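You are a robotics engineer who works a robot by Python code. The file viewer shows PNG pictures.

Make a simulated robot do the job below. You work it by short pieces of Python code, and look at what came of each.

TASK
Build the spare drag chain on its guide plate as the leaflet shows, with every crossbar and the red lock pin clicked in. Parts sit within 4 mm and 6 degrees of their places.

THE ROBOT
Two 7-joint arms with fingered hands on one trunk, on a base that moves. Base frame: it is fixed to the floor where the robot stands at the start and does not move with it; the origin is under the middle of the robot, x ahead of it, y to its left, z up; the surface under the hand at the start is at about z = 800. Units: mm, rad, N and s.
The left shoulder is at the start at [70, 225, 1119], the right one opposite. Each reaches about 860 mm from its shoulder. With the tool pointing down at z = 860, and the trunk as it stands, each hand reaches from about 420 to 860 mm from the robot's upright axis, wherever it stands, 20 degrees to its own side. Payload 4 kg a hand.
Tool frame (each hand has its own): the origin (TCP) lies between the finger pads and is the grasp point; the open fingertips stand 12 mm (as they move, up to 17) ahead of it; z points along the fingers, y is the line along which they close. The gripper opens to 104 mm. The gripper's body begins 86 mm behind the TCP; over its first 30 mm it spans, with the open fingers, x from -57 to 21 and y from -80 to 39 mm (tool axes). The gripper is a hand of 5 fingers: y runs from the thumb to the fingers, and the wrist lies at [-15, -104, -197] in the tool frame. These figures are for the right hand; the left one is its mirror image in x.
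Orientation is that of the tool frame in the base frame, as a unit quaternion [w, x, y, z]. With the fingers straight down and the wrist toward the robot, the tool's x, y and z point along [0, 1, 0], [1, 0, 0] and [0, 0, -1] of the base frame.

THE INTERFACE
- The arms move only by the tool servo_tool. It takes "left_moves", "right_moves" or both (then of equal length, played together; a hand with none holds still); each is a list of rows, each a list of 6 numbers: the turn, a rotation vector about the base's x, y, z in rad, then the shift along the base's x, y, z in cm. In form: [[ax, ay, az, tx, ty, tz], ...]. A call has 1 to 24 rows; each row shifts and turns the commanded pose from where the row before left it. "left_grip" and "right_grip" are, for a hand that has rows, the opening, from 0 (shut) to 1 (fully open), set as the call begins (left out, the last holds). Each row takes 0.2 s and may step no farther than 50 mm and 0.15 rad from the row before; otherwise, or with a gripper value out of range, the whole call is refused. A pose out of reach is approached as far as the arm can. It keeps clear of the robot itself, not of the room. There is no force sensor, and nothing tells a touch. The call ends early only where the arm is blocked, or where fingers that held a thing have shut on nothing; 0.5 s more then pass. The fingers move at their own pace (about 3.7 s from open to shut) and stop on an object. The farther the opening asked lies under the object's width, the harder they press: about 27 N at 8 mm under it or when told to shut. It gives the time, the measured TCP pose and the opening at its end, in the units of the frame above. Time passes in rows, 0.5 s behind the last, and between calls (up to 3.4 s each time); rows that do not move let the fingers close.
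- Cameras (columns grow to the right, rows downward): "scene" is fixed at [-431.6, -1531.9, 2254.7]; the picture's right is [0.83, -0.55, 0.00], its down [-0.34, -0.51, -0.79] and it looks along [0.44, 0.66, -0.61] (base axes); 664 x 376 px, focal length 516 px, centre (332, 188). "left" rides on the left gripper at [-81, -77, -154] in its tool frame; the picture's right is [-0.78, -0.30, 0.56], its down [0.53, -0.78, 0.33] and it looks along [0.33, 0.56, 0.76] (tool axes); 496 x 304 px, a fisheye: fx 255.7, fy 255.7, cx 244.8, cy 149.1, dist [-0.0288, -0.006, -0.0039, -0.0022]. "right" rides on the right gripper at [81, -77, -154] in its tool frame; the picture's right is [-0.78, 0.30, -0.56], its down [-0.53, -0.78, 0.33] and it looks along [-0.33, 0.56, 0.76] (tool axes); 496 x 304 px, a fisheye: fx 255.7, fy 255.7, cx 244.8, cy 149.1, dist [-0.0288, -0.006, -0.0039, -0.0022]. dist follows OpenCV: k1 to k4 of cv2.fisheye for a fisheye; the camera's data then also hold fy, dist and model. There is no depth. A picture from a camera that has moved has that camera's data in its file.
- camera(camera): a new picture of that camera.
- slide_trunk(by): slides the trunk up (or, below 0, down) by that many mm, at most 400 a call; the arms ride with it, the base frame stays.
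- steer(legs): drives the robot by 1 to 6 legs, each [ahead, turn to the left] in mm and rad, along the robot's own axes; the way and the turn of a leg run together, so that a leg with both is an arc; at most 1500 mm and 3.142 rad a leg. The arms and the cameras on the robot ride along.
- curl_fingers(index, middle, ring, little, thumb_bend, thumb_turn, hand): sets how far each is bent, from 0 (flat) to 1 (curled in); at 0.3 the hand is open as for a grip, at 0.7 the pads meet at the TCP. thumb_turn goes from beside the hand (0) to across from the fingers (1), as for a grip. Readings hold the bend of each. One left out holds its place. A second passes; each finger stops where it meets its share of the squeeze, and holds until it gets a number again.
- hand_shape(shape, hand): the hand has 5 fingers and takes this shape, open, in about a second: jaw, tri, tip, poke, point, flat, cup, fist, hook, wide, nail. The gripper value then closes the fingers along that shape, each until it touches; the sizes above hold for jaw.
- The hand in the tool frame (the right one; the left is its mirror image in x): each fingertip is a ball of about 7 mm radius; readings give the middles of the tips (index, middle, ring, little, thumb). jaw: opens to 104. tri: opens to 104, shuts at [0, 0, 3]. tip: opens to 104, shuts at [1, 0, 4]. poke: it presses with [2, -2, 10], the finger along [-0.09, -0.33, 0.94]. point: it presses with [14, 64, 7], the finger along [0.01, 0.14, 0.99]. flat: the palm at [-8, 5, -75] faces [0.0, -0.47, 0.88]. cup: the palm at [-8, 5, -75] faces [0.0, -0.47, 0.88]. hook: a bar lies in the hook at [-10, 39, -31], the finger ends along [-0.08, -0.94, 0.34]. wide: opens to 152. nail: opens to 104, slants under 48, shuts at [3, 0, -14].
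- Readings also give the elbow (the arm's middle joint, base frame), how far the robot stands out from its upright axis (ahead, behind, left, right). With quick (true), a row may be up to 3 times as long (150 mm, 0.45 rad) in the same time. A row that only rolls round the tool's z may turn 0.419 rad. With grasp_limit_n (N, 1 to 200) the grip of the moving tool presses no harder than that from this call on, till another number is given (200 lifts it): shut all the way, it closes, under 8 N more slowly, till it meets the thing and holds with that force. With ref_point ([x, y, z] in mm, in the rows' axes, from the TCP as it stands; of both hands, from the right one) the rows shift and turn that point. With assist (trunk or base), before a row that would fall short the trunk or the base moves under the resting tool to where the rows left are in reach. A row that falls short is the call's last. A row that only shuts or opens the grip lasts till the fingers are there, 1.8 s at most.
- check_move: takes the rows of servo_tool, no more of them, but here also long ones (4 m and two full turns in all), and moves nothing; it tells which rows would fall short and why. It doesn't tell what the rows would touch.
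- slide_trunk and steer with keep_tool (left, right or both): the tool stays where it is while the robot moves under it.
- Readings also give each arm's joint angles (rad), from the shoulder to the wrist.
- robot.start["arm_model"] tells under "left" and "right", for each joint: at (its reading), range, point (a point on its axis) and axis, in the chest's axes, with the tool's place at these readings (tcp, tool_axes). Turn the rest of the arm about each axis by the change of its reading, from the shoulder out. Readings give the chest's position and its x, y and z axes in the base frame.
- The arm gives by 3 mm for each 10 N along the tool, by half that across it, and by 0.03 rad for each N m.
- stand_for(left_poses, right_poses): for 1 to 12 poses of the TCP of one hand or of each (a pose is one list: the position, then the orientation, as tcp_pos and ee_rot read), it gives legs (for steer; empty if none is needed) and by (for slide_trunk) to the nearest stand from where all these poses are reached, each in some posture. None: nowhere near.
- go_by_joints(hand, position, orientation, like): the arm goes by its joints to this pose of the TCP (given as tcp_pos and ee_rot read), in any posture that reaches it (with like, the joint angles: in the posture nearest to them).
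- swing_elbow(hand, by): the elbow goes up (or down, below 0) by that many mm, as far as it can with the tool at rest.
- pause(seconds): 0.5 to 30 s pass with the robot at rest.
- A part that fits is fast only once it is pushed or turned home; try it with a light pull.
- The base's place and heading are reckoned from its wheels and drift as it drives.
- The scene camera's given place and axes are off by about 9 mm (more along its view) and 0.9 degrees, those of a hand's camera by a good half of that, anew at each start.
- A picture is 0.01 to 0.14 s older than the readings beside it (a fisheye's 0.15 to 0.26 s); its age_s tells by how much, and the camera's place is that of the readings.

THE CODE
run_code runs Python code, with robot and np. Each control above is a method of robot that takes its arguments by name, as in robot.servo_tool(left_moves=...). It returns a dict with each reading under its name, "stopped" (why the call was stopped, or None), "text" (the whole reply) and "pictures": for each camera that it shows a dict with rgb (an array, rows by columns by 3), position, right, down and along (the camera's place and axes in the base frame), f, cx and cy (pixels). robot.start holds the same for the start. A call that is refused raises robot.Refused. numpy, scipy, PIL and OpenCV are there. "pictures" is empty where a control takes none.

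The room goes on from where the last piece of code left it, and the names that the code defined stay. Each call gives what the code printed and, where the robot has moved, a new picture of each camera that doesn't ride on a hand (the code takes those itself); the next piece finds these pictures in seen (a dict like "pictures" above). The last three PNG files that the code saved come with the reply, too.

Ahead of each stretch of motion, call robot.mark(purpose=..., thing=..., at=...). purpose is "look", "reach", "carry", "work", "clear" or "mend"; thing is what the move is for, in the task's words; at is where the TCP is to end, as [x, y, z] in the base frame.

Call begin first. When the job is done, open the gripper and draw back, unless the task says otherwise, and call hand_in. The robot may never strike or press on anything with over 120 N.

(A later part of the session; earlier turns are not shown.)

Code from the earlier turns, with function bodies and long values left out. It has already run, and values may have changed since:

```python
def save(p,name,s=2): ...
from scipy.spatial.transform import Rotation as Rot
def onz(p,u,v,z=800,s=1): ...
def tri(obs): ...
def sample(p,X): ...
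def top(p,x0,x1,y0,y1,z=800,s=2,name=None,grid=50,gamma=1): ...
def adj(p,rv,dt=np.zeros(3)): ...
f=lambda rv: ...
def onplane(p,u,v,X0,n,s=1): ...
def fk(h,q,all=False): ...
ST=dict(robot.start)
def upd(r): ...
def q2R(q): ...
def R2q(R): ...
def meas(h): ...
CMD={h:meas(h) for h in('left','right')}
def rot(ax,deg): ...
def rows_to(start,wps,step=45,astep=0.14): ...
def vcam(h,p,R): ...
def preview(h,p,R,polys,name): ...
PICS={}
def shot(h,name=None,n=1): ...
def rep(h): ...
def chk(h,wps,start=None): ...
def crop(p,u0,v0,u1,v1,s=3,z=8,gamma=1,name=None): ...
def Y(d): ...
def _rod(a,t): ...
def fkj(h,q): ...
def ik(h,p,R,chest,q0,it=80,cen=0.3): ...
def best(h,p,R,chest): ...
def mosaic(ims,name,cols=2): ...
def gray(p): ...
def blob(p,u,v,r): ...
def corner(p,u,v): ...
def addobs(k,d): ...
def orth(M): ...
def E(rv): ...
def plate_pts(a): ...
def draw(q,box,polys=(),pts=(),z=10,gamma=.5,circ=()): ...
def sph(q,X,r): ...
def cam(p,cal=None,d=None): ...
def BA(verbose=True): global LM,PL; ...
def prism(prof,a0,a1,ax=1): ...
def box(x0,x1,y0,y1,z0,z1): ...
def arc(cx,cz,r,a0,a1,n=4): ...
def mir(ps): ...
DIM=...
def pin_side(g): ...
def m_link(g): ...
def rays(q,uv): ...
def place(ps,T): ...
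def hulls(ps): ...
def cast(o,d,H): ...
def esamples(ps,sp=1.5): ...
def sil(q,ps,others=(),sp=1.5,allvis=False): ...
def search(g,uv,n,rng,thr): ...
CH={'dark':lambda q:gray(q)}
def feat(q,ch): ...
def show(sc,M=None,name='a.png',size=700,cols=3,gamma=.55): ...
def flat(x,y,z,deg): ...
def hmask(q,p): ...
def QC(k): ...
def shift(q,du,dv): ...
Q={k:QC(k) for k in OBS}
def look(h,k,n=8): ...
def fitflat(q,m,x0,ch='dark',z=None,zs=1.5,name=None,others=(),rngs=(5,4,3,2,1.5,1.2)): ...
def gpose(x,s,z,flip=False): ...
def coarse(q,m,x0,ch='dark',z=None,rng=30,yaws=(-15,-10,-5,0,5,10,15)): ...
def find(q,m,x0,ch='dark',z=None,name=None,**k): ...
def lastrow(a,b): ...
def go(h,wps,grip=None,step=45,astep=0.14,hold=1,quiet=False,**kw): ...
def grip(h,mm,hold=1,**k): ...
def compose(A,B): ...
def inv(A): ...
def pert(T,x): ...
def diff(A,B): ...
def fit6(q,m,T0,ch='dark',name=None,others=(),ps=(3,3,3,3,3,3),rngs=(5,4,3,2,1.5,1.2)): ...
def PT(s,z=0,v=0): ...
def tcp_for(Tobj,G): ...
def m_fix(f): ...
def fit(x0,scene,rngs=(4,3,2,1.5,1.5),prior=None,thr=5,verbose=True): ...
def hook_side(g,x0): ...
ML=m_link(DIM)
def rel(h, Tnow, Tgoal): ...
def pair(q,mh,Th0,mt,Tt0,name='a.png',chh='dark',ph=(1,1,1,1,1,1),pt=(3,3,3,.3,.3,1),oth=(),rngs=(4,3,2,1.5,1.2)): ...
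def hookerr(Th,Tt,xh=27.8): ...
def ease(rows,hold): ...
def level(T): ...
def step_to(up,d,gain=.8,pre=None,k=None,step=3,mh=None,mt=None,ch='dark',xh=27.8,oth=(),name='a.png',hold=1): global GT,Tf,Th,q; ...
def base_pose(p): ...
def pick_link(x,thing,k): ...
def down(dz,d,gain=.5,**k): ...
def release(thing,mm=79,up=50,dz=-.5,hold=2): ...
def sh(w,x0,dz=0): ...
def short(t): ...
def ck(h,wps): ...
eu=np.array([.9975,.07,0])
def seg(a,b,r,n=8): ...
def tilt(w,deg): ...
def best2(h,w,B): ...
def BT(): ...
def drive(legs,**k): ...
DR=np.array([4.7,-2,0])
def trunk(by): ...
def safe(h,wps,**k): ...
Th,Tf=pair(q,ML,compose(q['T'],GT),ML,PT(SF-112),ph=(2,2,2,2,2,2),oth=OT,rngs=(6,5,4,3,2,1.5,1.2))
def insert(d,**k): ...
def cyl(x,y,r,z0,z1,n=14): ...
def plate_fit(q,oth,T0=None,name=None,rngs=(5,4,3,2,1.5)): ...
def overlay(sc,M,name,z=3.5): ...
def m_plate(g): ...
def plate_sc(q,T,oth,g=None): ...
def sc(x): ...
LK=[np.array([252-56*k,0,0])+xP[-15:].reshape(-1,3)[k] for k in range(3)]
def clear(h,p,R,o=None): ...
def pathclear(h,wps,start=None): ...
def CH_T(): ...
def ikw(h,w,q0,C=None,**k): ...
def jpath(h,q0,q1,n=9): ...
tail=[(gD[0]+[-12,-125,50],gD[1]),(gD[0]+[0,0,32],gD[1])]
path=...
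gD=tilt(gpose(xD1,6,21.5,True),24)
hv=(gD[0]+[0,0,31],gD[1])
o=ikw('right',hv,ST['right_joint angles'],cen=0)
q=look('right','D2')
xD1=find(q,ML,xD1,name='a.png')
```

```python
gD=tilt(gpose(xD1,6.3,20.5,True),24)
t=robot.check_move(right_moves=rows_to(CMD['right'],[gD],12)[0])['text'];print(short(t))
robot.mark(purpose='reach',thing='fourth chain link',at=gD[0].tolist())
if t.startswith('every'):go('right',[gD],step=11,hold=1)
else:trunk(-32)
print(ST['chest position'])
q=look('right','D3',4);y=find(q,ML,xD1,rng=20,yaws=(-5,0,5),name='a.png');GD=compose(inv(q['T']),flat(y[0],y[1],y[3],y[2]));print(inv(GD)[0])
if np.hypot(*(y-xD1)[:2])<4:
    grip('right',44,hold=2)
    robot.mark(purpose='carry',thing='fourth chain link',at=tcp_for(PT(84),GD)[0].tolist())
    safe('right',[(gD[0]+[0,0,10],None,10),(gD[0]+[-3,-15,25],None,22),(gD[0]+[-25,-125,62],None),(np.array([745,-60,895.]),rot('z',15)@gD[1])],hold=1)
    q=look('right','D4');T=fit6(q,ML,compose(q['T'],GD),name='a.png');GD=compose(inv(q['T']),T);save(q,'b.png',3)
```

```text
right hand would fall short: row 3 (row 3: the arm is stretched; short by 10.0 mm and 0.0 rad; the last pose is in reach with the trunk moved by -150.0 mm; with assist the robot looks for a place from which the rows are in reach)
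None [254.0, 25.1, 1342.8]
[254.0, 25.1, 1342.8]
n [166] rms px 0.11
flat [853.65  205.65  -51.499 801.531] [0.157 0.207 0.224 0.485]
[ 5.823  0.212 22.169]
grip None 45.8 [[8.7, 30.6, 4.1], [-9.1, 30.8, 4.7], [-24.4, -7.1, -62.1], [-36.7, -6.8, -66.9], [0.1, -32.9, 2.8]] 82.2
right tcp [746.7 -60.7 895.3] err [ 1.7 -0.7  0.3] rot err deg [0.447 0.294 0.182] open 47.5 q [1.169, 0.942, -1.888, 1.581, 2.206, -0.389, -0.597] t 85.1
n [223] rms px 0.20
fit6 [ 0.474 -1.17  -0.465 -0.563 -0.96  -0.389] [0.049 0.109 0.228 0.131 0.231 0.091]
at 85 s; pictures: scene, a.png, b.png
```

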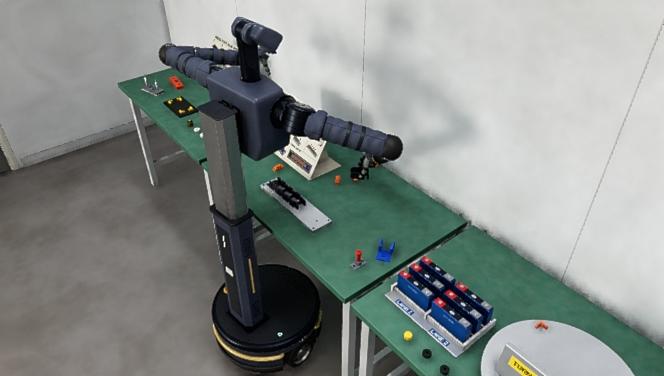

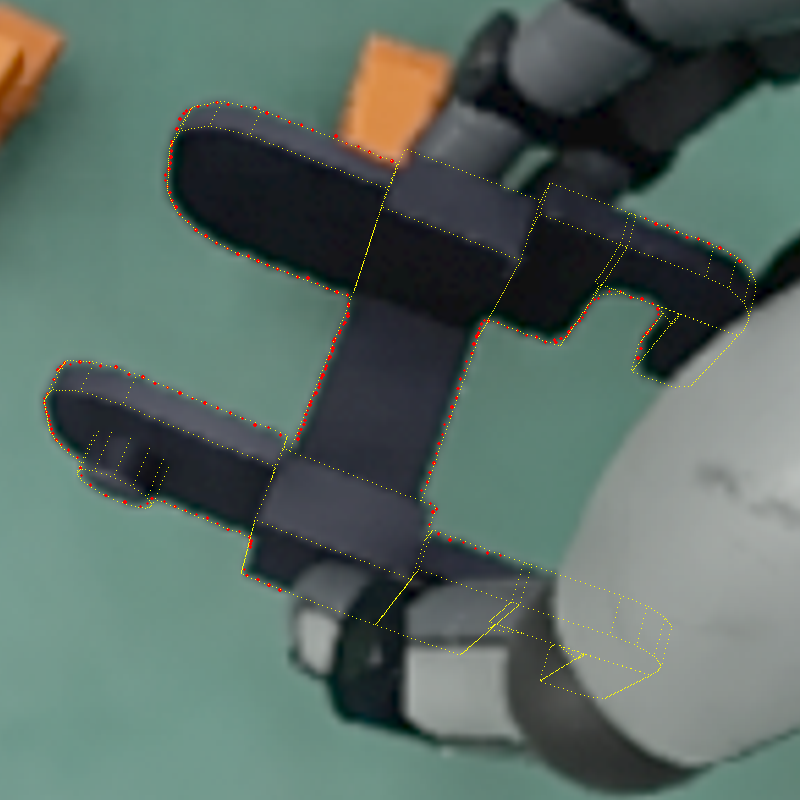

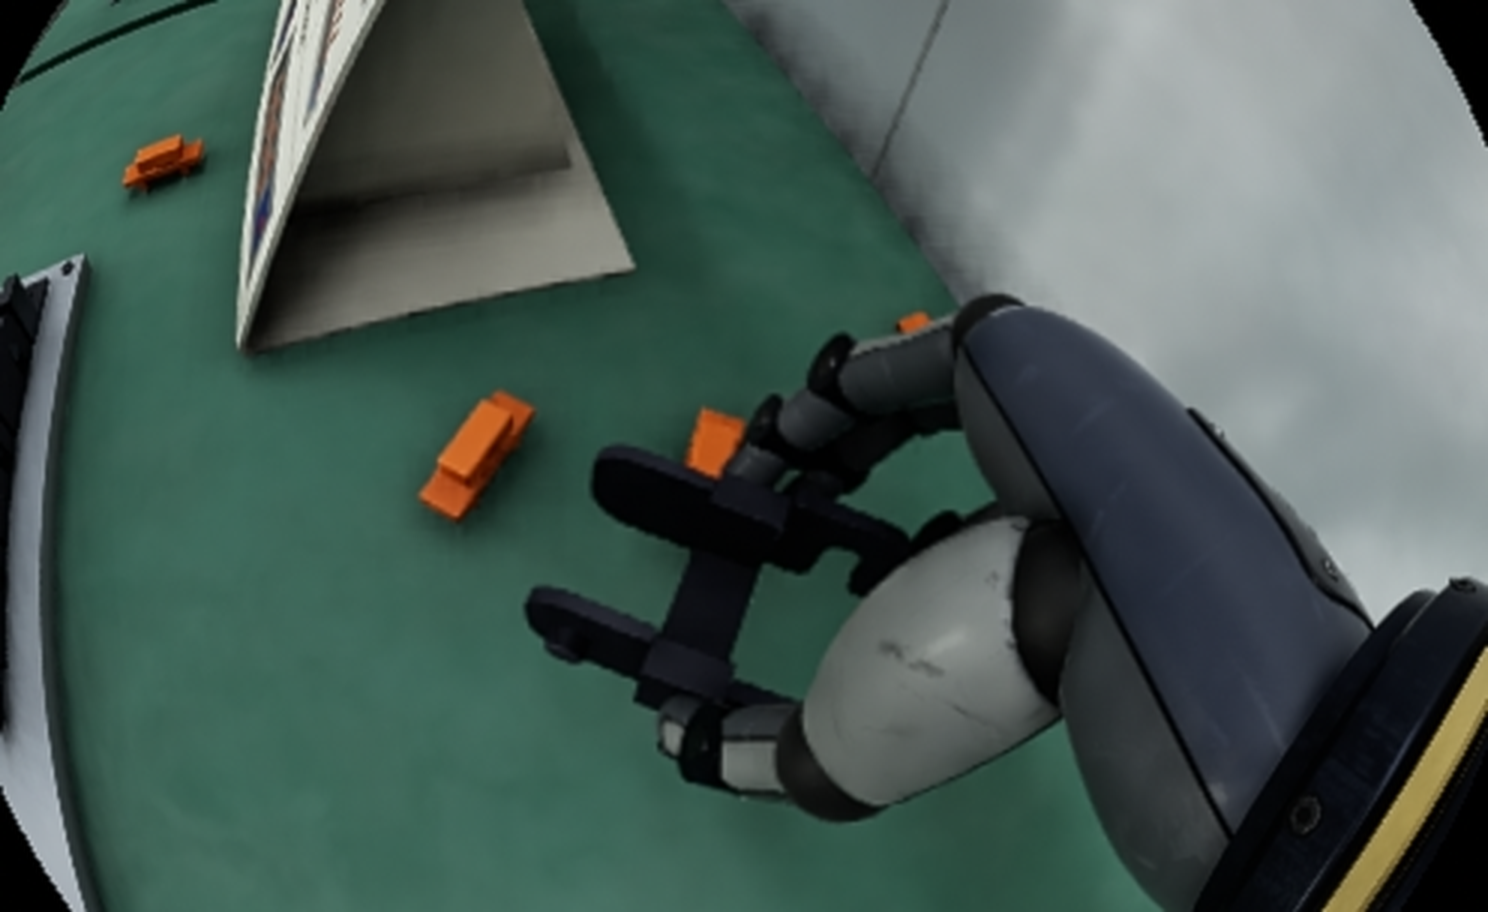

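```python
w=tcp_for(PT(83.8,43,.5),GD);w0=tcp_for(PT(83.8,0,.5),GD)
def rz(w,deg,dp):return (w[0]+np.array(dp),rot('z',deg)@w[1])
path=[rz(w,-12,[22,-14,10]),w+(14,)]
print(pathclear('right',path));rows=rows_to(CMD['right'],path+[w0])[0];print(len(rows),robot.check_move(right_moves=rows)['text'])
for q0 in(ST['right_joint angles'],[.5,.6,-1,1.5,1.5,-1.2,-1.5],[.5,.6,-1,1.5,-1.5,1.2,1.5]):
    o=ikw('right',w,q0);print(o,clear('right',*w,o))
```

```text
[121. 141.]
18 every row is in reach
right fingertips at the last pose, as now bent (base frame): [[412.0, -69.0, 838.0], [411.0, -54.0, 831.0], [443.0, -8.0, 886.0], [444.0, 5.0, 885.0], [476.0, -57.0, 835.0]]
(array([ 0.937,  0.371, -1.917,  1.89 ,  1.547, -1.505, -1.26 ]), np.float64(3.116418566301029e-13), np.float64(0.5016445746333398), array([ 633.071, -233.256, 1151.607]), array([ 539.544,   45.629, 1051.902])) [145. 377. 139.]
(array([ 0.937,  0.371, -1.917,  1.89 ,  1.547, -1.506, -1.26 ]), np.float64(1.5945068583726035e-13), np.float64(0.501555122855972), array([ 633.055, -233.267, 1151.589]), array([ 539.544,   45.629, 1051.902])) [145. 377. 139.]
(array([ 0.971,  0.359, -1.956,  1.89 , -1.571,  1.469,  1.882]), np.float64(4.2932653801980483e-13), np.float64(0.5379544802619056), array([ 639.125, -228.373, 1158.964]), array([ 539.546,   45.643, 1051.899])) [145. 377. 139.]
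at 85 s; pictures: scene
```

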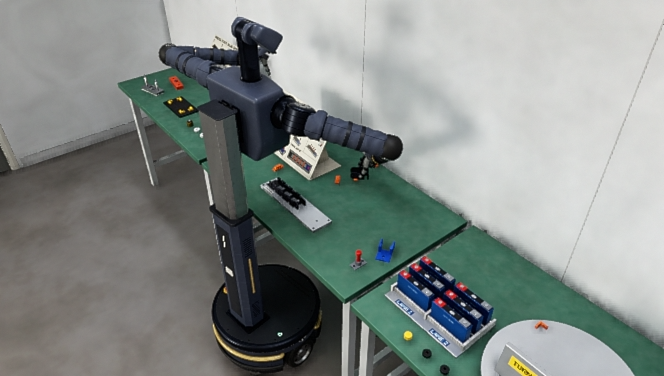

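```python
def lerp(a,b,t):return a[0]*(1-t)+b[0]*t,E(Rot.from_matrix(b[1]@a[1].T).as_rotvec()*t)@a[1]
go('right',[lerp(CMD['right'],path[0],.68)],hold=1)
qa=look('right','D5')
go('right',path,hold=2)
q=look('right','D6');save(q,'c.png',3)
def LT(Tp,l):return pert(Tp,[l[0],l[1],0,0,0,l[2]])
def chain_fit(q,free,held=None,name=None,T0=None,rngs=(6,5,4,3,2,1.5,1.2),extra=(),lp=(.7,.7,.7)):
    # plate, links (those in free may move) and a held part (model, pose, channel) from one picture
    T0=T0 or PT(0);n=len(LK)
    def un(x):
        Tp=pert(T0,x[:6]);ls=[LK[k]+x[12+3*k:15+3*k] for k in range(n)];return Tp,ls,(pert(held[1],x[6:12]) if held else None)
    def sc(x):
        Tp,ls,Th=un(x);ms=[place(MS[k],LT(Tp,l)) for k,l in enumerate(ls)];hp=place(held[0],Th) if held else [];ex=sum([place(m,compose(Tp,T)) for m,T in extra],[])
        out=plate_sc(q,Tp,sum(ms,[])+hp+ex);fx=out[-1][1]
        out+=[(q,m,sum(ms[max(0,k-1):k]+ms[k+1:k+2],[])+(fx if k==0 else [])+hp+ex,MC[k]) for k,m in enumerate(ms)]
        if held:out.append((q,hp,sum(ms,[])+ex,held[2]))
        return out
    pw=np.r_[3,3,3,.4,.4,1,1.5,1.5,1.5,1.5,1.5,1.5,np.concatenate([lp if k in free else(.15,.15,.15) for k in range(n)])]
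    x,sd,M=fit(np.zeros(12+3*n),sc,rngs=rngs,prior=lambda x:x/pw);print('plate',x[:6],sd[:6]);print('links',x[12:].round(2),sd[-3:])
    if held:print('held',x[6:12],sd[6:12])
    if name:overlay(sc(x),M,name)
    return un(x)
MS=[ML]*4;MC=['dark']*4
Tp,ls,Th=chain_fit(qa,[0,1,2],(ML,compose(qa['T'],GD),'dark'),'a.png');print(ls);LKa=ls
Tp,ls,Th=chain_fit(q,[],(ML,compose(q['T'],GD),'dark'),'b.png');hookerr(Th,LT(Tp,LK[2]));hookerr(Th,LT(Tp,LKa[2]))
```

```text
right tcp [554.  -68.6 892.9] err [ 1.337 -0.238  0.903] rot err deg [-0.156  0.211  0.365] open 47.5 q [1.169, 0.71, -1.948, 1.74, 1.979, -1.096, -1.227] t 87.9
right tcp [441.6 -59.9 881.4] err [ 1.449 -1.602  0.816] rot err deg [-0.128  0.387  0.287] open 47.5 q [1.141, 0.279, -2.145, 1.885, 1.71, -1.292, -1.286] t 90.4
n [133, 85, 128, 106, 104, 173, 216] rms px 0.16
plate [-0.755 -1.291  0.815 -0.494 -0.043  1.317] [0.084 0.233 0.372 0.137 0.077 0.047]
links [ 0.44  0.35 -0.1   0.51  0.47 -0.07  0.91  0.48 -0.03] [0.19  0.12  0.171]
held [ 0.029 -0.005  0.116  0.048  0.175  0.025] [0.046 0.109 0.215 0.158 0.231 0.098]
[array([252.065,   0.418,  -0.104]), array([196.218,   0.75 ,   0.256]), array([140.711,   1.005,  -0.131])]
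n [168, 67, 0, 26, 71, 44, 225] rms px 0.17
plate [ 1.034 -1.131  1.087 -0.603 -0.088  0.322] [0.117 0.086 0.189 0.12  0.111 0.042]
links [-0.05 -0.06  0.03  0.14  0.05  0.01  0.2   0.02 -0.05] [0.122 0.101 0.12 ]
held [ 0.032  0.046  0.039  0.184 -0.016 -0.031] [0.048 0.114 0.23  0.128 0.234 0.094]
hook vs pin (along, side, up, roll, pitch, yaw) [-1.481 -0.166 41.949  0.904  0.103 -0.167]
hook vs pin (along, side, up, roll, pitch, yaw) [-2.391 -0.663 41.949  0.904  0.103 -0.136]
at 90 s; pictures: scene, c.png, a.png, b.png
```

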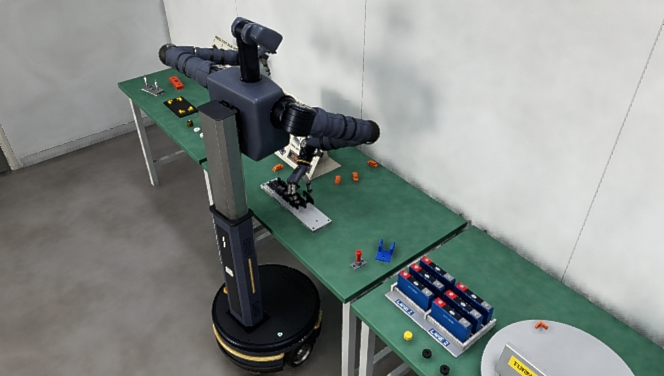

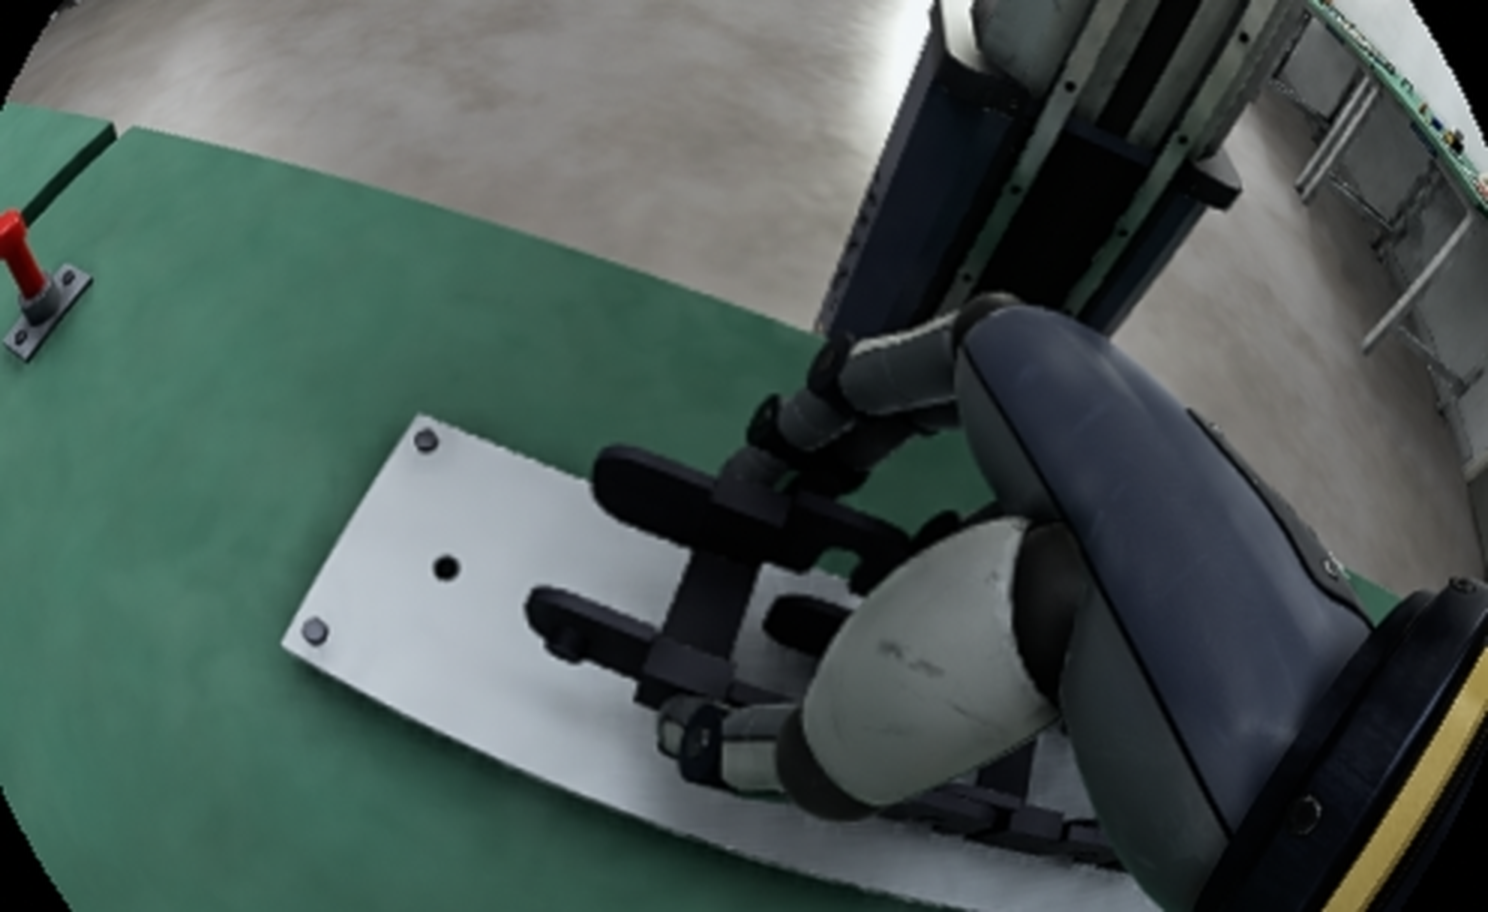

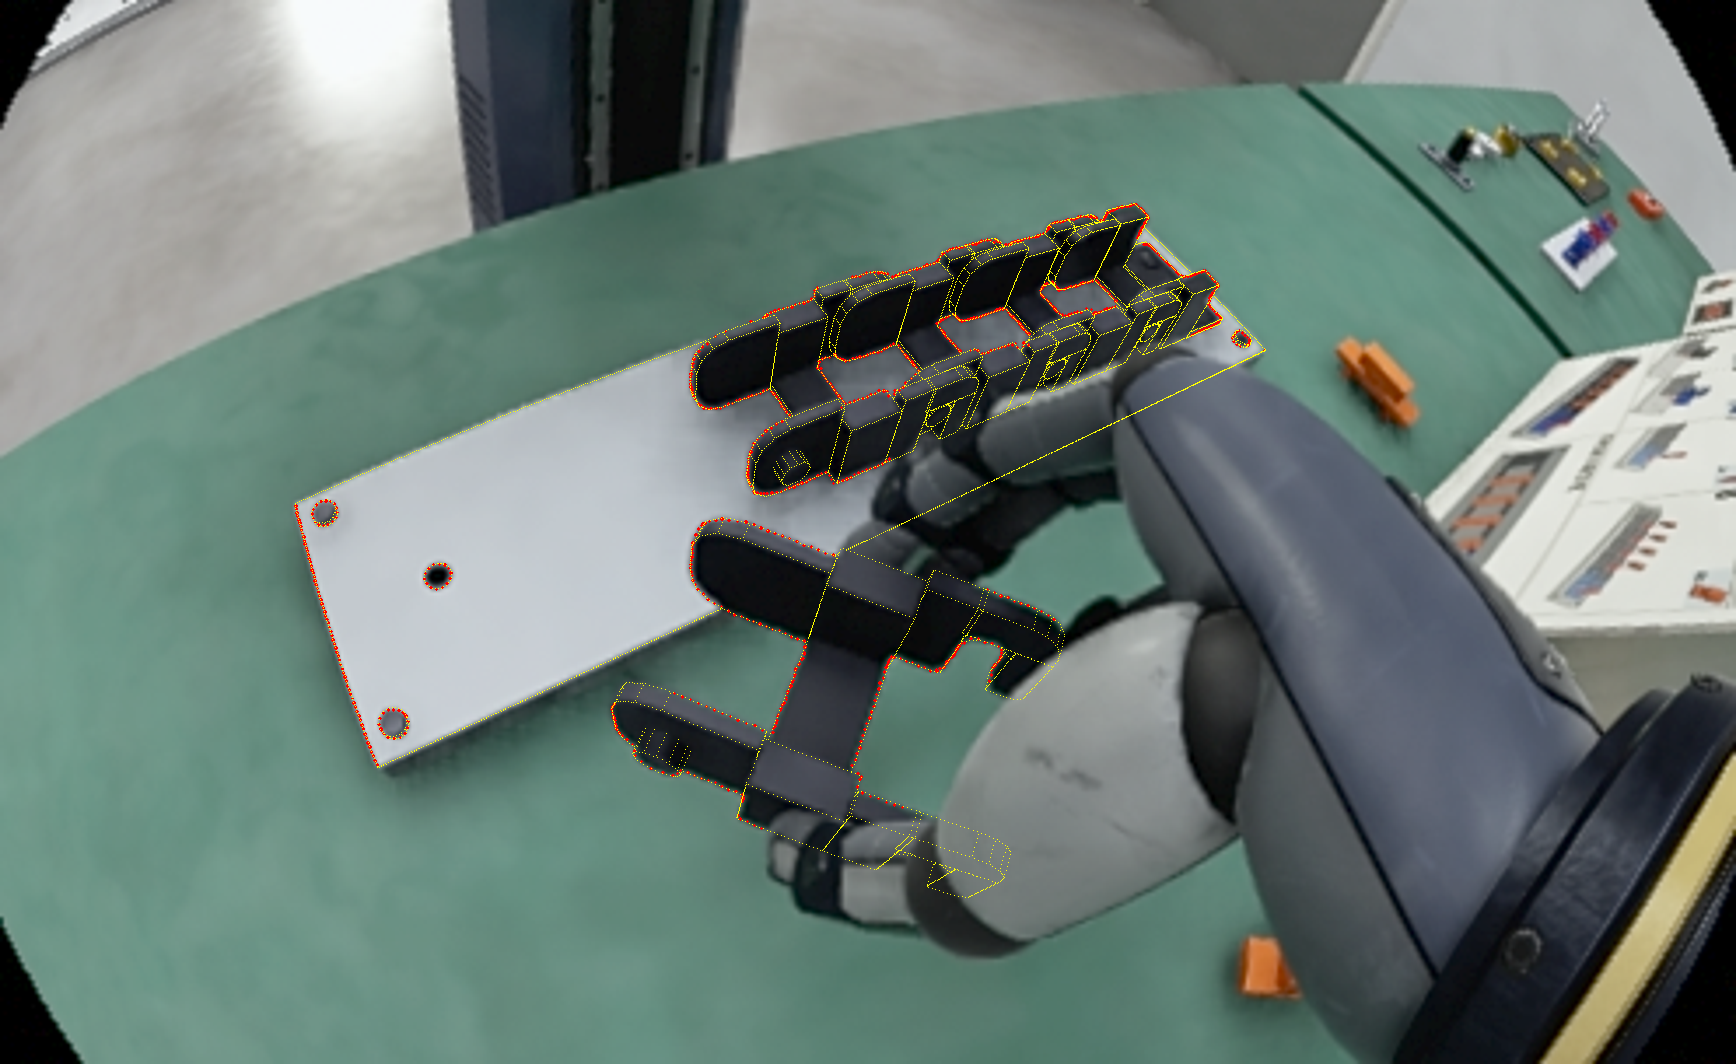

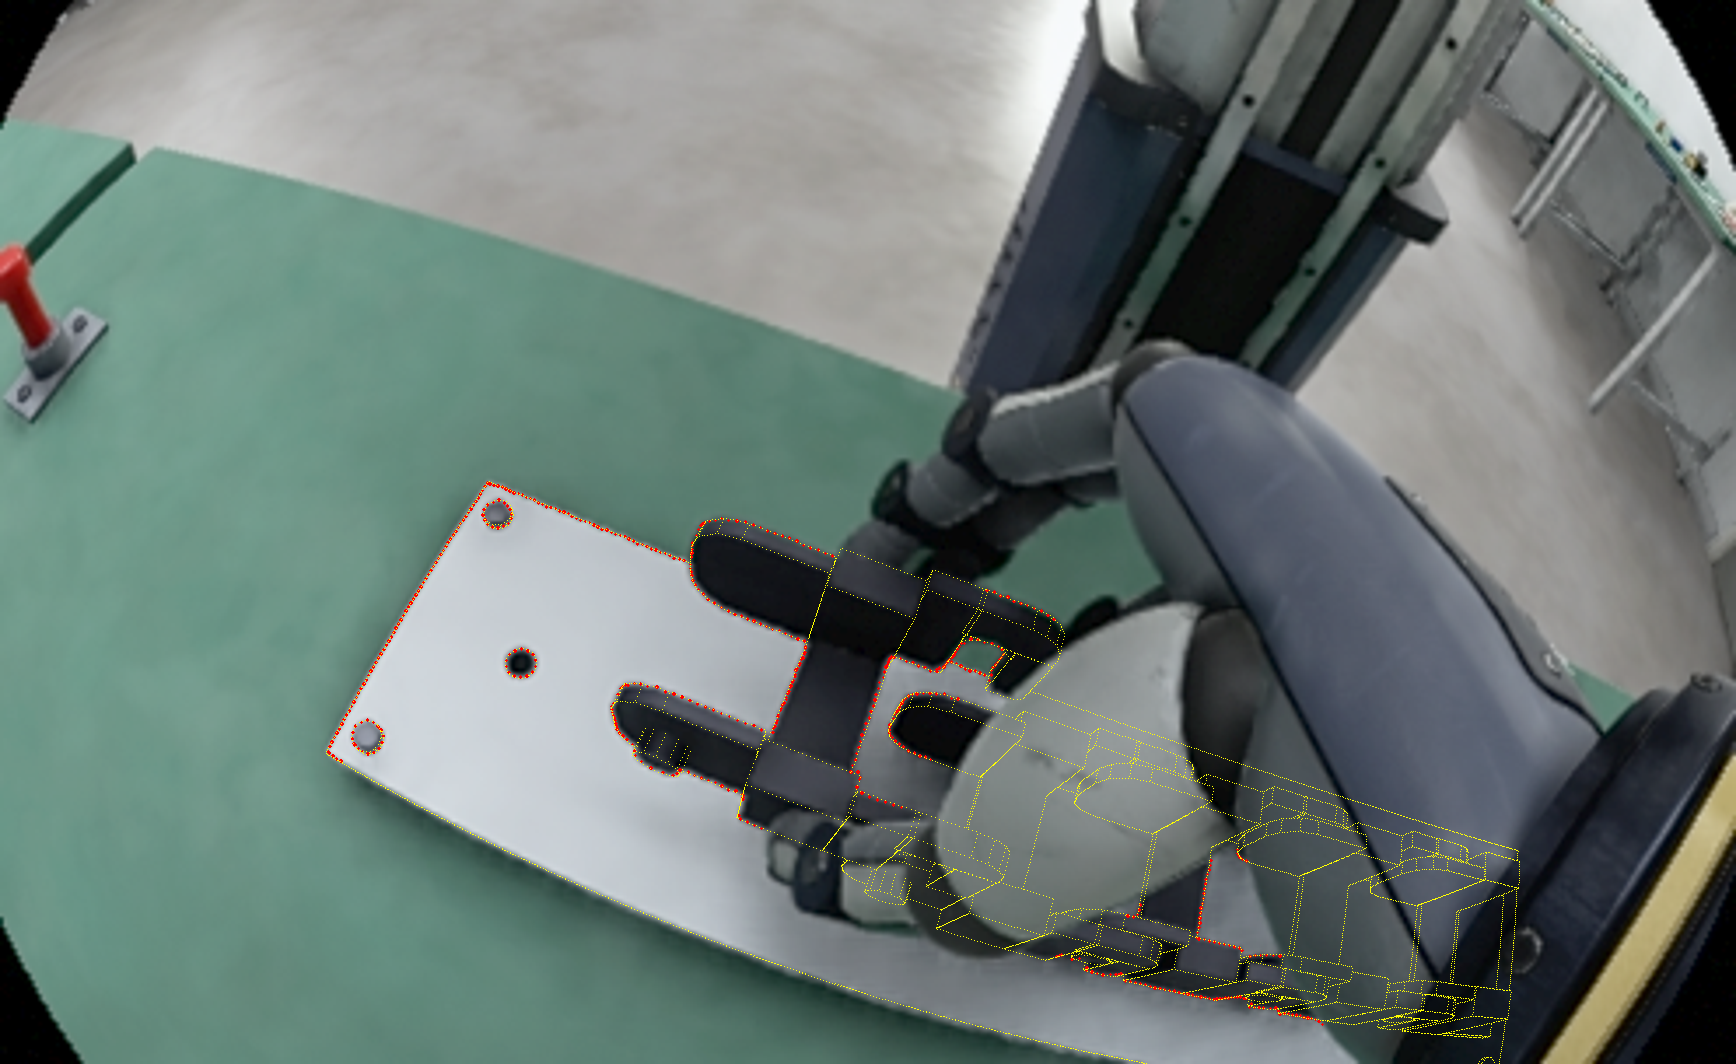

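```python
LK=[(a+b)/2 for a,b in zip(LK,LKa)];GT=GD
HM=dict(m=ML,ch='dark',xh=27.8)
def measure(name='a.png',rngs=(4,3,2,1.5,1.2)):
    global Th,Tf,Tp,q,LS
    q=look('right','R%d'%(len(PICS)+100))
    Tp,LS,Th=chain_fit(q,[len(LK)-1,len(LK)-2],(HM['m'],compose(q['T'],GT),HM['ch']),name,T0=level(Tp),rngs=rngs,lp=(.4,.4,.4));Tf=LT(Tp,LS[-1]);print(ST['right_fingertips'][:2],ST['right_fingertips'][4])
    return hookerr(Th,Tf,HM['xh'])
def step_to(up,d,gain=.8,pre=None,step=3,hold=2):
    global GT
    GT=compose(inv(q['T']),Th)
    def goal(u):
        e=d*(1-gain);e[2]=u;return rel('right',Th,pert(pert(pert(Tf,[-28,0,0,0,0,0]),e),[-HM['xh'],0,0,0,0,0]))
    go('right',([goal(pre)] if pre else [])+[goal(up)],step=step,hold=hold)
    return measure()
d=measure()
d=insert(d)
```

```text
n [166, 67, 0, 27, 71, 43, 225] rms px 0.16
plate [-0.376  0.214 -0.685 -0.406 -0.187 -0.081] [0.146 0.096 0.241 0.129 0.131 0.049]
links [-0.01 -0.05  0.05  0.51  0.02  0.03  0.27 -0.01 -0.07] [0.189 0.141 0.186]
held [ 0.033  0.044  0.039  0.182 -0.009 -0.029] [0.048 0.114 0.227 0.128 0.231 0.094]
[[8.2, 29.9, 4.0], [-8.1, 29.8, 4.1]] [-0.1, -34.7, 3.0]
hook vs pin (along, side, up, roll, pitch, yaw) [-1.755 -0.357 42.434  0.705  0.211 -0.   ]
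right tcp [441.1 -57.8 874.1] err [ 1.584 -0.986 -0.473] rot err deg [-0.261  0.422  0.251] open 47.5 q [1.131, 0.271, -2.152, 1.874, 1.693, -1.281, -1.279] t 91.5
n [158, 68, 0, 17, 69, 45, 224] rms px 0.17
plate [-0.097 -0.285 -0.398 -0.399 -0.411 -0.034] [0.144 0.092 0.235 0.127 0.141 0.05 ]
links [ 0.02 -0.01  0.04  0.29  0.08 -0.06  0.4   0.06  0.06] [0.186 0.141 0.184]
held [ 0.137  0.126 -0.047  0.03   0.291  0.761] [0.047 0.114 0.235 0.132 0.262 0.104]
[[8.2, 29.9, 4.0], [-8.8, 30.8, 4.2]] [-0.9, -33.8, 4.1]
hook vs pin (along, side, up, roll, pitch, yaw) [ 0.166  0.777 36.006  0.108  0.573  0.653]
right tcp [441.9 -57.2 874.6] err [ 2.032 -0.138  0.694] rot err deg [-0.319  0.007  0.064] open 47.5 q [1.133, 0.281, -2.15, 1.881, 1.686, -1.274, -1.276] t 92.2
n [169, 68, 0, 17, 63, 44, 221] rms px 0.16
plate [ 0.445  0.907 -0.225 -0.283 -0.285  0.047] [0.144 0.094 0.236 0.128 0.143 0.052]
links [-0.01 -0.04  0.03  0.42  0.08  0.01  0.26  0.07 -0.01] [0.187 0.147 0.191]
held [ 0.017  0.022  0.002  0.026 -0.017  0.037] [0.047 0.114 0.236 0.132 0.265 0.103]
[[8.2, 29.9, 4.0], [-8.8, 30.8, 4.2]] [-0.9, -33.8, 4.1]
hook vs pin (along, side, up, roll, pitch, yaw) [-0.166 -0.868 36.196 -0.18   0.057  0.196]
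right tcp [440.6 -57.8 874. ] err [ 1.342 -0.802  1.309] rot err deg [-0.033  0.414  0.335] open 47.5 q [1.129, 0.284, -2.149, 1.88, 1.688, -1.271, -1.286] t 92.9
n [172, 68, 0, 17, 68, 47, 222] rms px 0.17
plate [ 0.252 -0.299  0.28  -0.384 -0.203 -0.076] [0.148 0.1   0.241 0.129 0.134 0.052]
links [ 0.02 -0.03  0.07  0.44  0.1   0.03  0.38  0.05  0.03] [0.189 0.138 0.167]
held [-0.069  0.011  0.004 -0.052  0.092 -0.084] [0.047 0.118 0.244 0.131 0.269 0.104]
[[8.2, 29.9, 4.0], [-8.8, 30.8, 4.2]] [0.0, -34.3, 3.8]
hook vs pin (along, side, up, roll, pitch, yaw) [-0.634  0.357 35.     0.112 -0.067  0.091]
right tcp [440.6 -56.4 866.7] err [1.139 0.097 0.487] rot err deg [0.008 0.495 0.399] open 47.5 q [1.114, 0.278, -2.154, 1.857, 1.681, -1.267, -1.297] t 94.2
n [157, 67, 0, 6, 67, 40, 214] rms px 0.16
plate [-0.505 -0.468  0.353 -0.476 -0.222 -0.056] [0.145 0.094 0.229 0.131 0.145 0.055]
links [ 0.   -0.03  0.    0.28  0.03 -0.05  0.34  0.07  0.06] [0.189 0.16  0.195]
held [-0.097 -0.02   0.029 -0.11  -0.03  -0.211] [0.048 0.12  0.246 0.14  0.268 0.105]
[[8.2, 29.9, 4.0], [-8.8, 30.8, 4.2]] [0.0, -34.3, 3.8]
hook vs pin (along, side, up, roll, pitch, yaw) [ 0.459  0.558 27.999  0.038 -0.045 -0.133]
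right tcp [441.3 -58.1 854. ] err [ 1.362 -1.42   0.775] rot err deg [0.034 0.52  0.319] open 47.5 q [1.089, 0.272, -2.161, 1.817, 1.669, -1.26, -1.321] t 95.3
n [126, 67, 0, 0, 52, 38, 195] rms px 0.16
plate [ 0.314  0.014 -0.    -0.498 -0.235  0.038] [0.154 0.095 0.227 0.154 0.154 0.076]
links [-0.    0.    0.    0.37  0.    0.01  0.22  0.09 -0.02] [0.217 0.219 0.226]
held [-0.015  0.028 -0.036 -0.01  -0.121  0.028] [0.052 0.137 0.278 0.141 0.28  0.116]
[[8.2, 29.9, 4.0], [-8.8, 30.8, 4.2]] [0.0, -34.3, 3.8]
hook vs pin (along, side, up, roll, pitch, yaw) [-0.326  0.083 15.062  0.035 -0.135 -0.011]
right tcp [441.3 -57.7 838.4] err [ 1.221 -1.205  0.218] rot err deg [-0.249  0.155  0.147] open 47.5 q [1.063, 0.258, -2.169, 1.768, 1.653, -1.253, -1.337] t 96.6
n [151, 66, 0, 0, 25, 33, 181] rms px 0.15
plate [-0.196  0.65  -0.532 -0.237 -0.186 -0.01 ] [0.163 0.096 0.229 0.153 0.161 0.081]
links [ 0.    0.   -0.    0.09  0.21 -0.16  0.05 -0.49  0.04] [0.276 0.206 0.178]
held [ 0.064 -0.103  0.13  -0.066 -0.116 -0.022] [0.06  0.15  0.265 0.151 0.302 0.146]
[[8.2, 29.9, 4.0], [-8.8, 30.8, 4.2]] [0.0, -34.3, 3.8]
hook vs pin (along, side, up, roll, pitch, yaw) [ 0.207 -0.117  0.663 -0.407 -0.167 -0.13 ]
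at 97 s; pictures: scene, a.png
```

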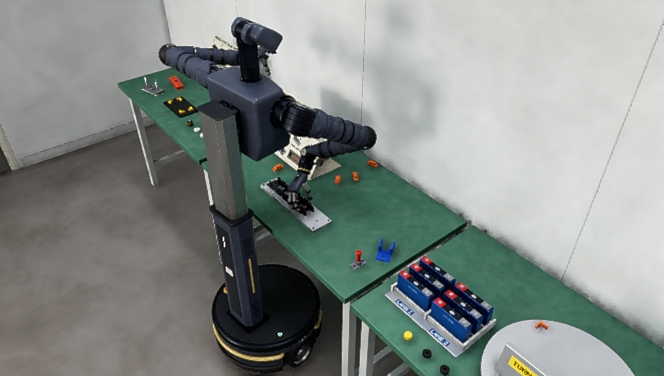

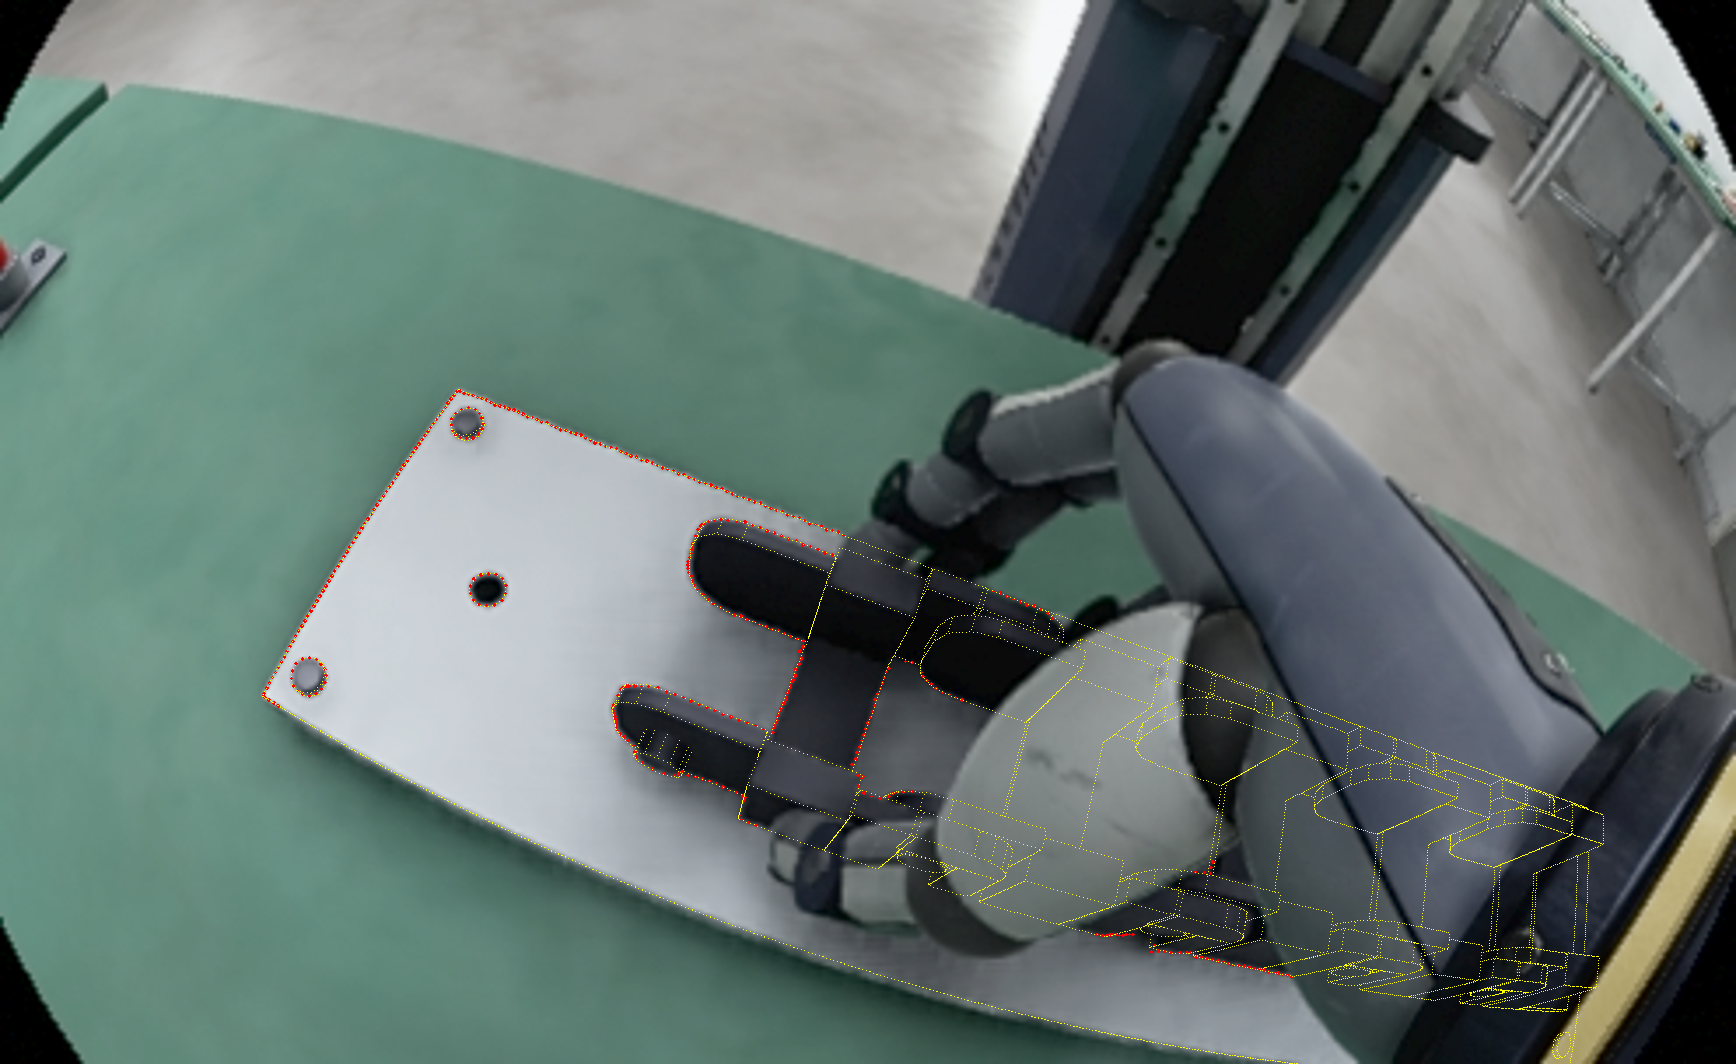

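```python
l4=diff(Tp,Th);print(l4);LK=LS+[l4[[0,1,5]]]
release('fourth chain link',up=50,hold=1)
q=look('right','P4');Tp,LK,_=chain_fit(q,[1,2,3],None,'c.png');print(LK)
CH['blue']=lambda q:np.asarray(q['rgb']).astype(np.float32)@np.array([.2,.8,-.5],np.float32)
BD=dict(hb=33.5,x0=9.7,x1=9.7,fe=48,fh=5,hw=2.5,hx=28,hr=4.6)
def m_blue(f):
    g=DIM;return mir(hook_side(g,g['b'])+[box(-f['x0'],f['x1'],g['vi'],g['wo'],0,f['hb'])])+[box(-f['x0'],f['x1'],-g['vi']-1,g['vi']+1,0,f['hw']),box(-f['fe'],-f['x0'],-g['wo'],g['wo'],0,f['fh'])]
CH['B']=lambda q:np.asarray(q['rgb']).astype(np.float32)@np.array([.15,.5,.35],np.float32)
def m_hole(f):return [cyl(-f['hx'],0,f['hr'],f['fh'],f['fh']+.05)]
qq=Q['C1'];h_=onz(qq,152,456,808,3);c=(onz(qq,220,402,836,3)+onz(qq,193,509,836,3))/2;a=np.degrees(np.arctan2(*(c-h_)[1::-1]));print(h_,c,a)
xU=find(qq,m_blue(BD),[c[0],c[1],a],'blue',rng=8);vs=[('C1',xU)]
for k in('R0b','A1'):vs.append((k,find(Q[k],m_blue(BD),xU[:3]-[3,-2,0],'blue',rng=8,yaws=(0,))))
nb_=len(BD)
def sc(x):
    f=dict(zip(BD,x));out=[]
    for i,(k,y) in enumerate(vs):
        T=flat(*x[nb_+4*i:nb_+4*i+4][[0,1,3,2]]);out.append((Q[k],place(m_blue(f),T),[],'blue'))
    for i,(k,y) in enumerate(vs[:2]):out.append((Q[k],place(m_hole(f),flat(*x[nb_+4*i:nb_+4*i+4][[0,1,3,2]])),[],'B'))
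    return out
b0=np.array(list(BD.values()),float)
x,sd,M=fit(np.r_[b0,np.concatenate([v[1] for v in vs])],sc,prior=lambda x:np.r_[(x[:nb_]-b0)/[1,1,.3,3,1.5,.3,2,1],(x[nb_+3::4]-802.5)/1]);print(dict(zip(BD,x.round(2).tolist())),sd[:nb_],x[nb_:]);show(sc(x)[:3],M[:3],size=600);xBl=x
mosaic([crop(Q['C1'],20,140,200,340,z=11,gamma=.7),crop(Q['C0'],610,510,790,710,z=11,gamma=.7),crop(Q['D6'],0,190,180,390,z=11,gamma=.7),crop(PICS['L3'],1275,365,1375,476,z=20,gamma=.7),crop(Q['R6'],60,712,290,912,z=8.6,gamma=.7),crop(Q['R0b'],470,735,620,890,z=13,gamma=.7)],'b.png',3)
```

```text
[84.715  0.297  0.581 -0.408 -0.167 -0.207]
right tcp [441.8 -56.6 888.3] err [ 1.721 -0.105  0.618] rot err deg [-0.249  0.155  0.147] open 79.8 q [1.152, 0.288, -2.138, 1.918, 1.696, -1.285, -1.253] t 99.3
n [230, 68, 0, 40, 61, 33, 221] rms px 0.15
plate [ 1.109 -0.659  2.155 -0.142 -0.18   0.162] [0.131 0.083 0.219 0.104 0.107 0.043]
links [ 0.02 -0.01  0.04  0.5  -0.09 -0.14  0.18 -0.46  0.18 -0.21 -0.49  0.16] [0.147 0.093 0.107]
[array([251.867,   0.237,  -0.012]), array([196.554,   0.635,  -0.003]), array([140.486,  -0.184,   0.103]), array([84.504, -0.195, -0.047])]
[ 550.832 -466.251  808.   ] [ 575.187 -449.474  836.   ] 34.56136839072482
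n [292] rms px 0.16
flat [ 575.052 -449.225   36.374  803.715] [0.15  0.144 0.145 0.603]
n [370] rms px 0.16
flat [ 570.268 -446.423   36.448  804.669] [0.342 0.312 0.163 0.853]
n [222] rms px 0.18
flat [ 572.986 -448.21    36.813  801.986] [0.384 0.843 0.186 0.497]
n [302, 372, 239, 28, 28] rms px 0.17
{'hb': 34.13, 'x0': 9.02, 'x1': 10.16, 'fe': 49.87, 'fh': 5.22, 'hw': 2.5, 'hx': 29.58, 'hr': 4.49} [0.251 0.224 0.187 0.224 0.212 0.3   0.181 0.093] [ 574.879 -448.943   36.356  802.607  570.779 -446.88    36.208  803.273  572.564 -449.425   36.851  800.921]
at 99 s; pictures: scene, c.png, a.png, b.png
```

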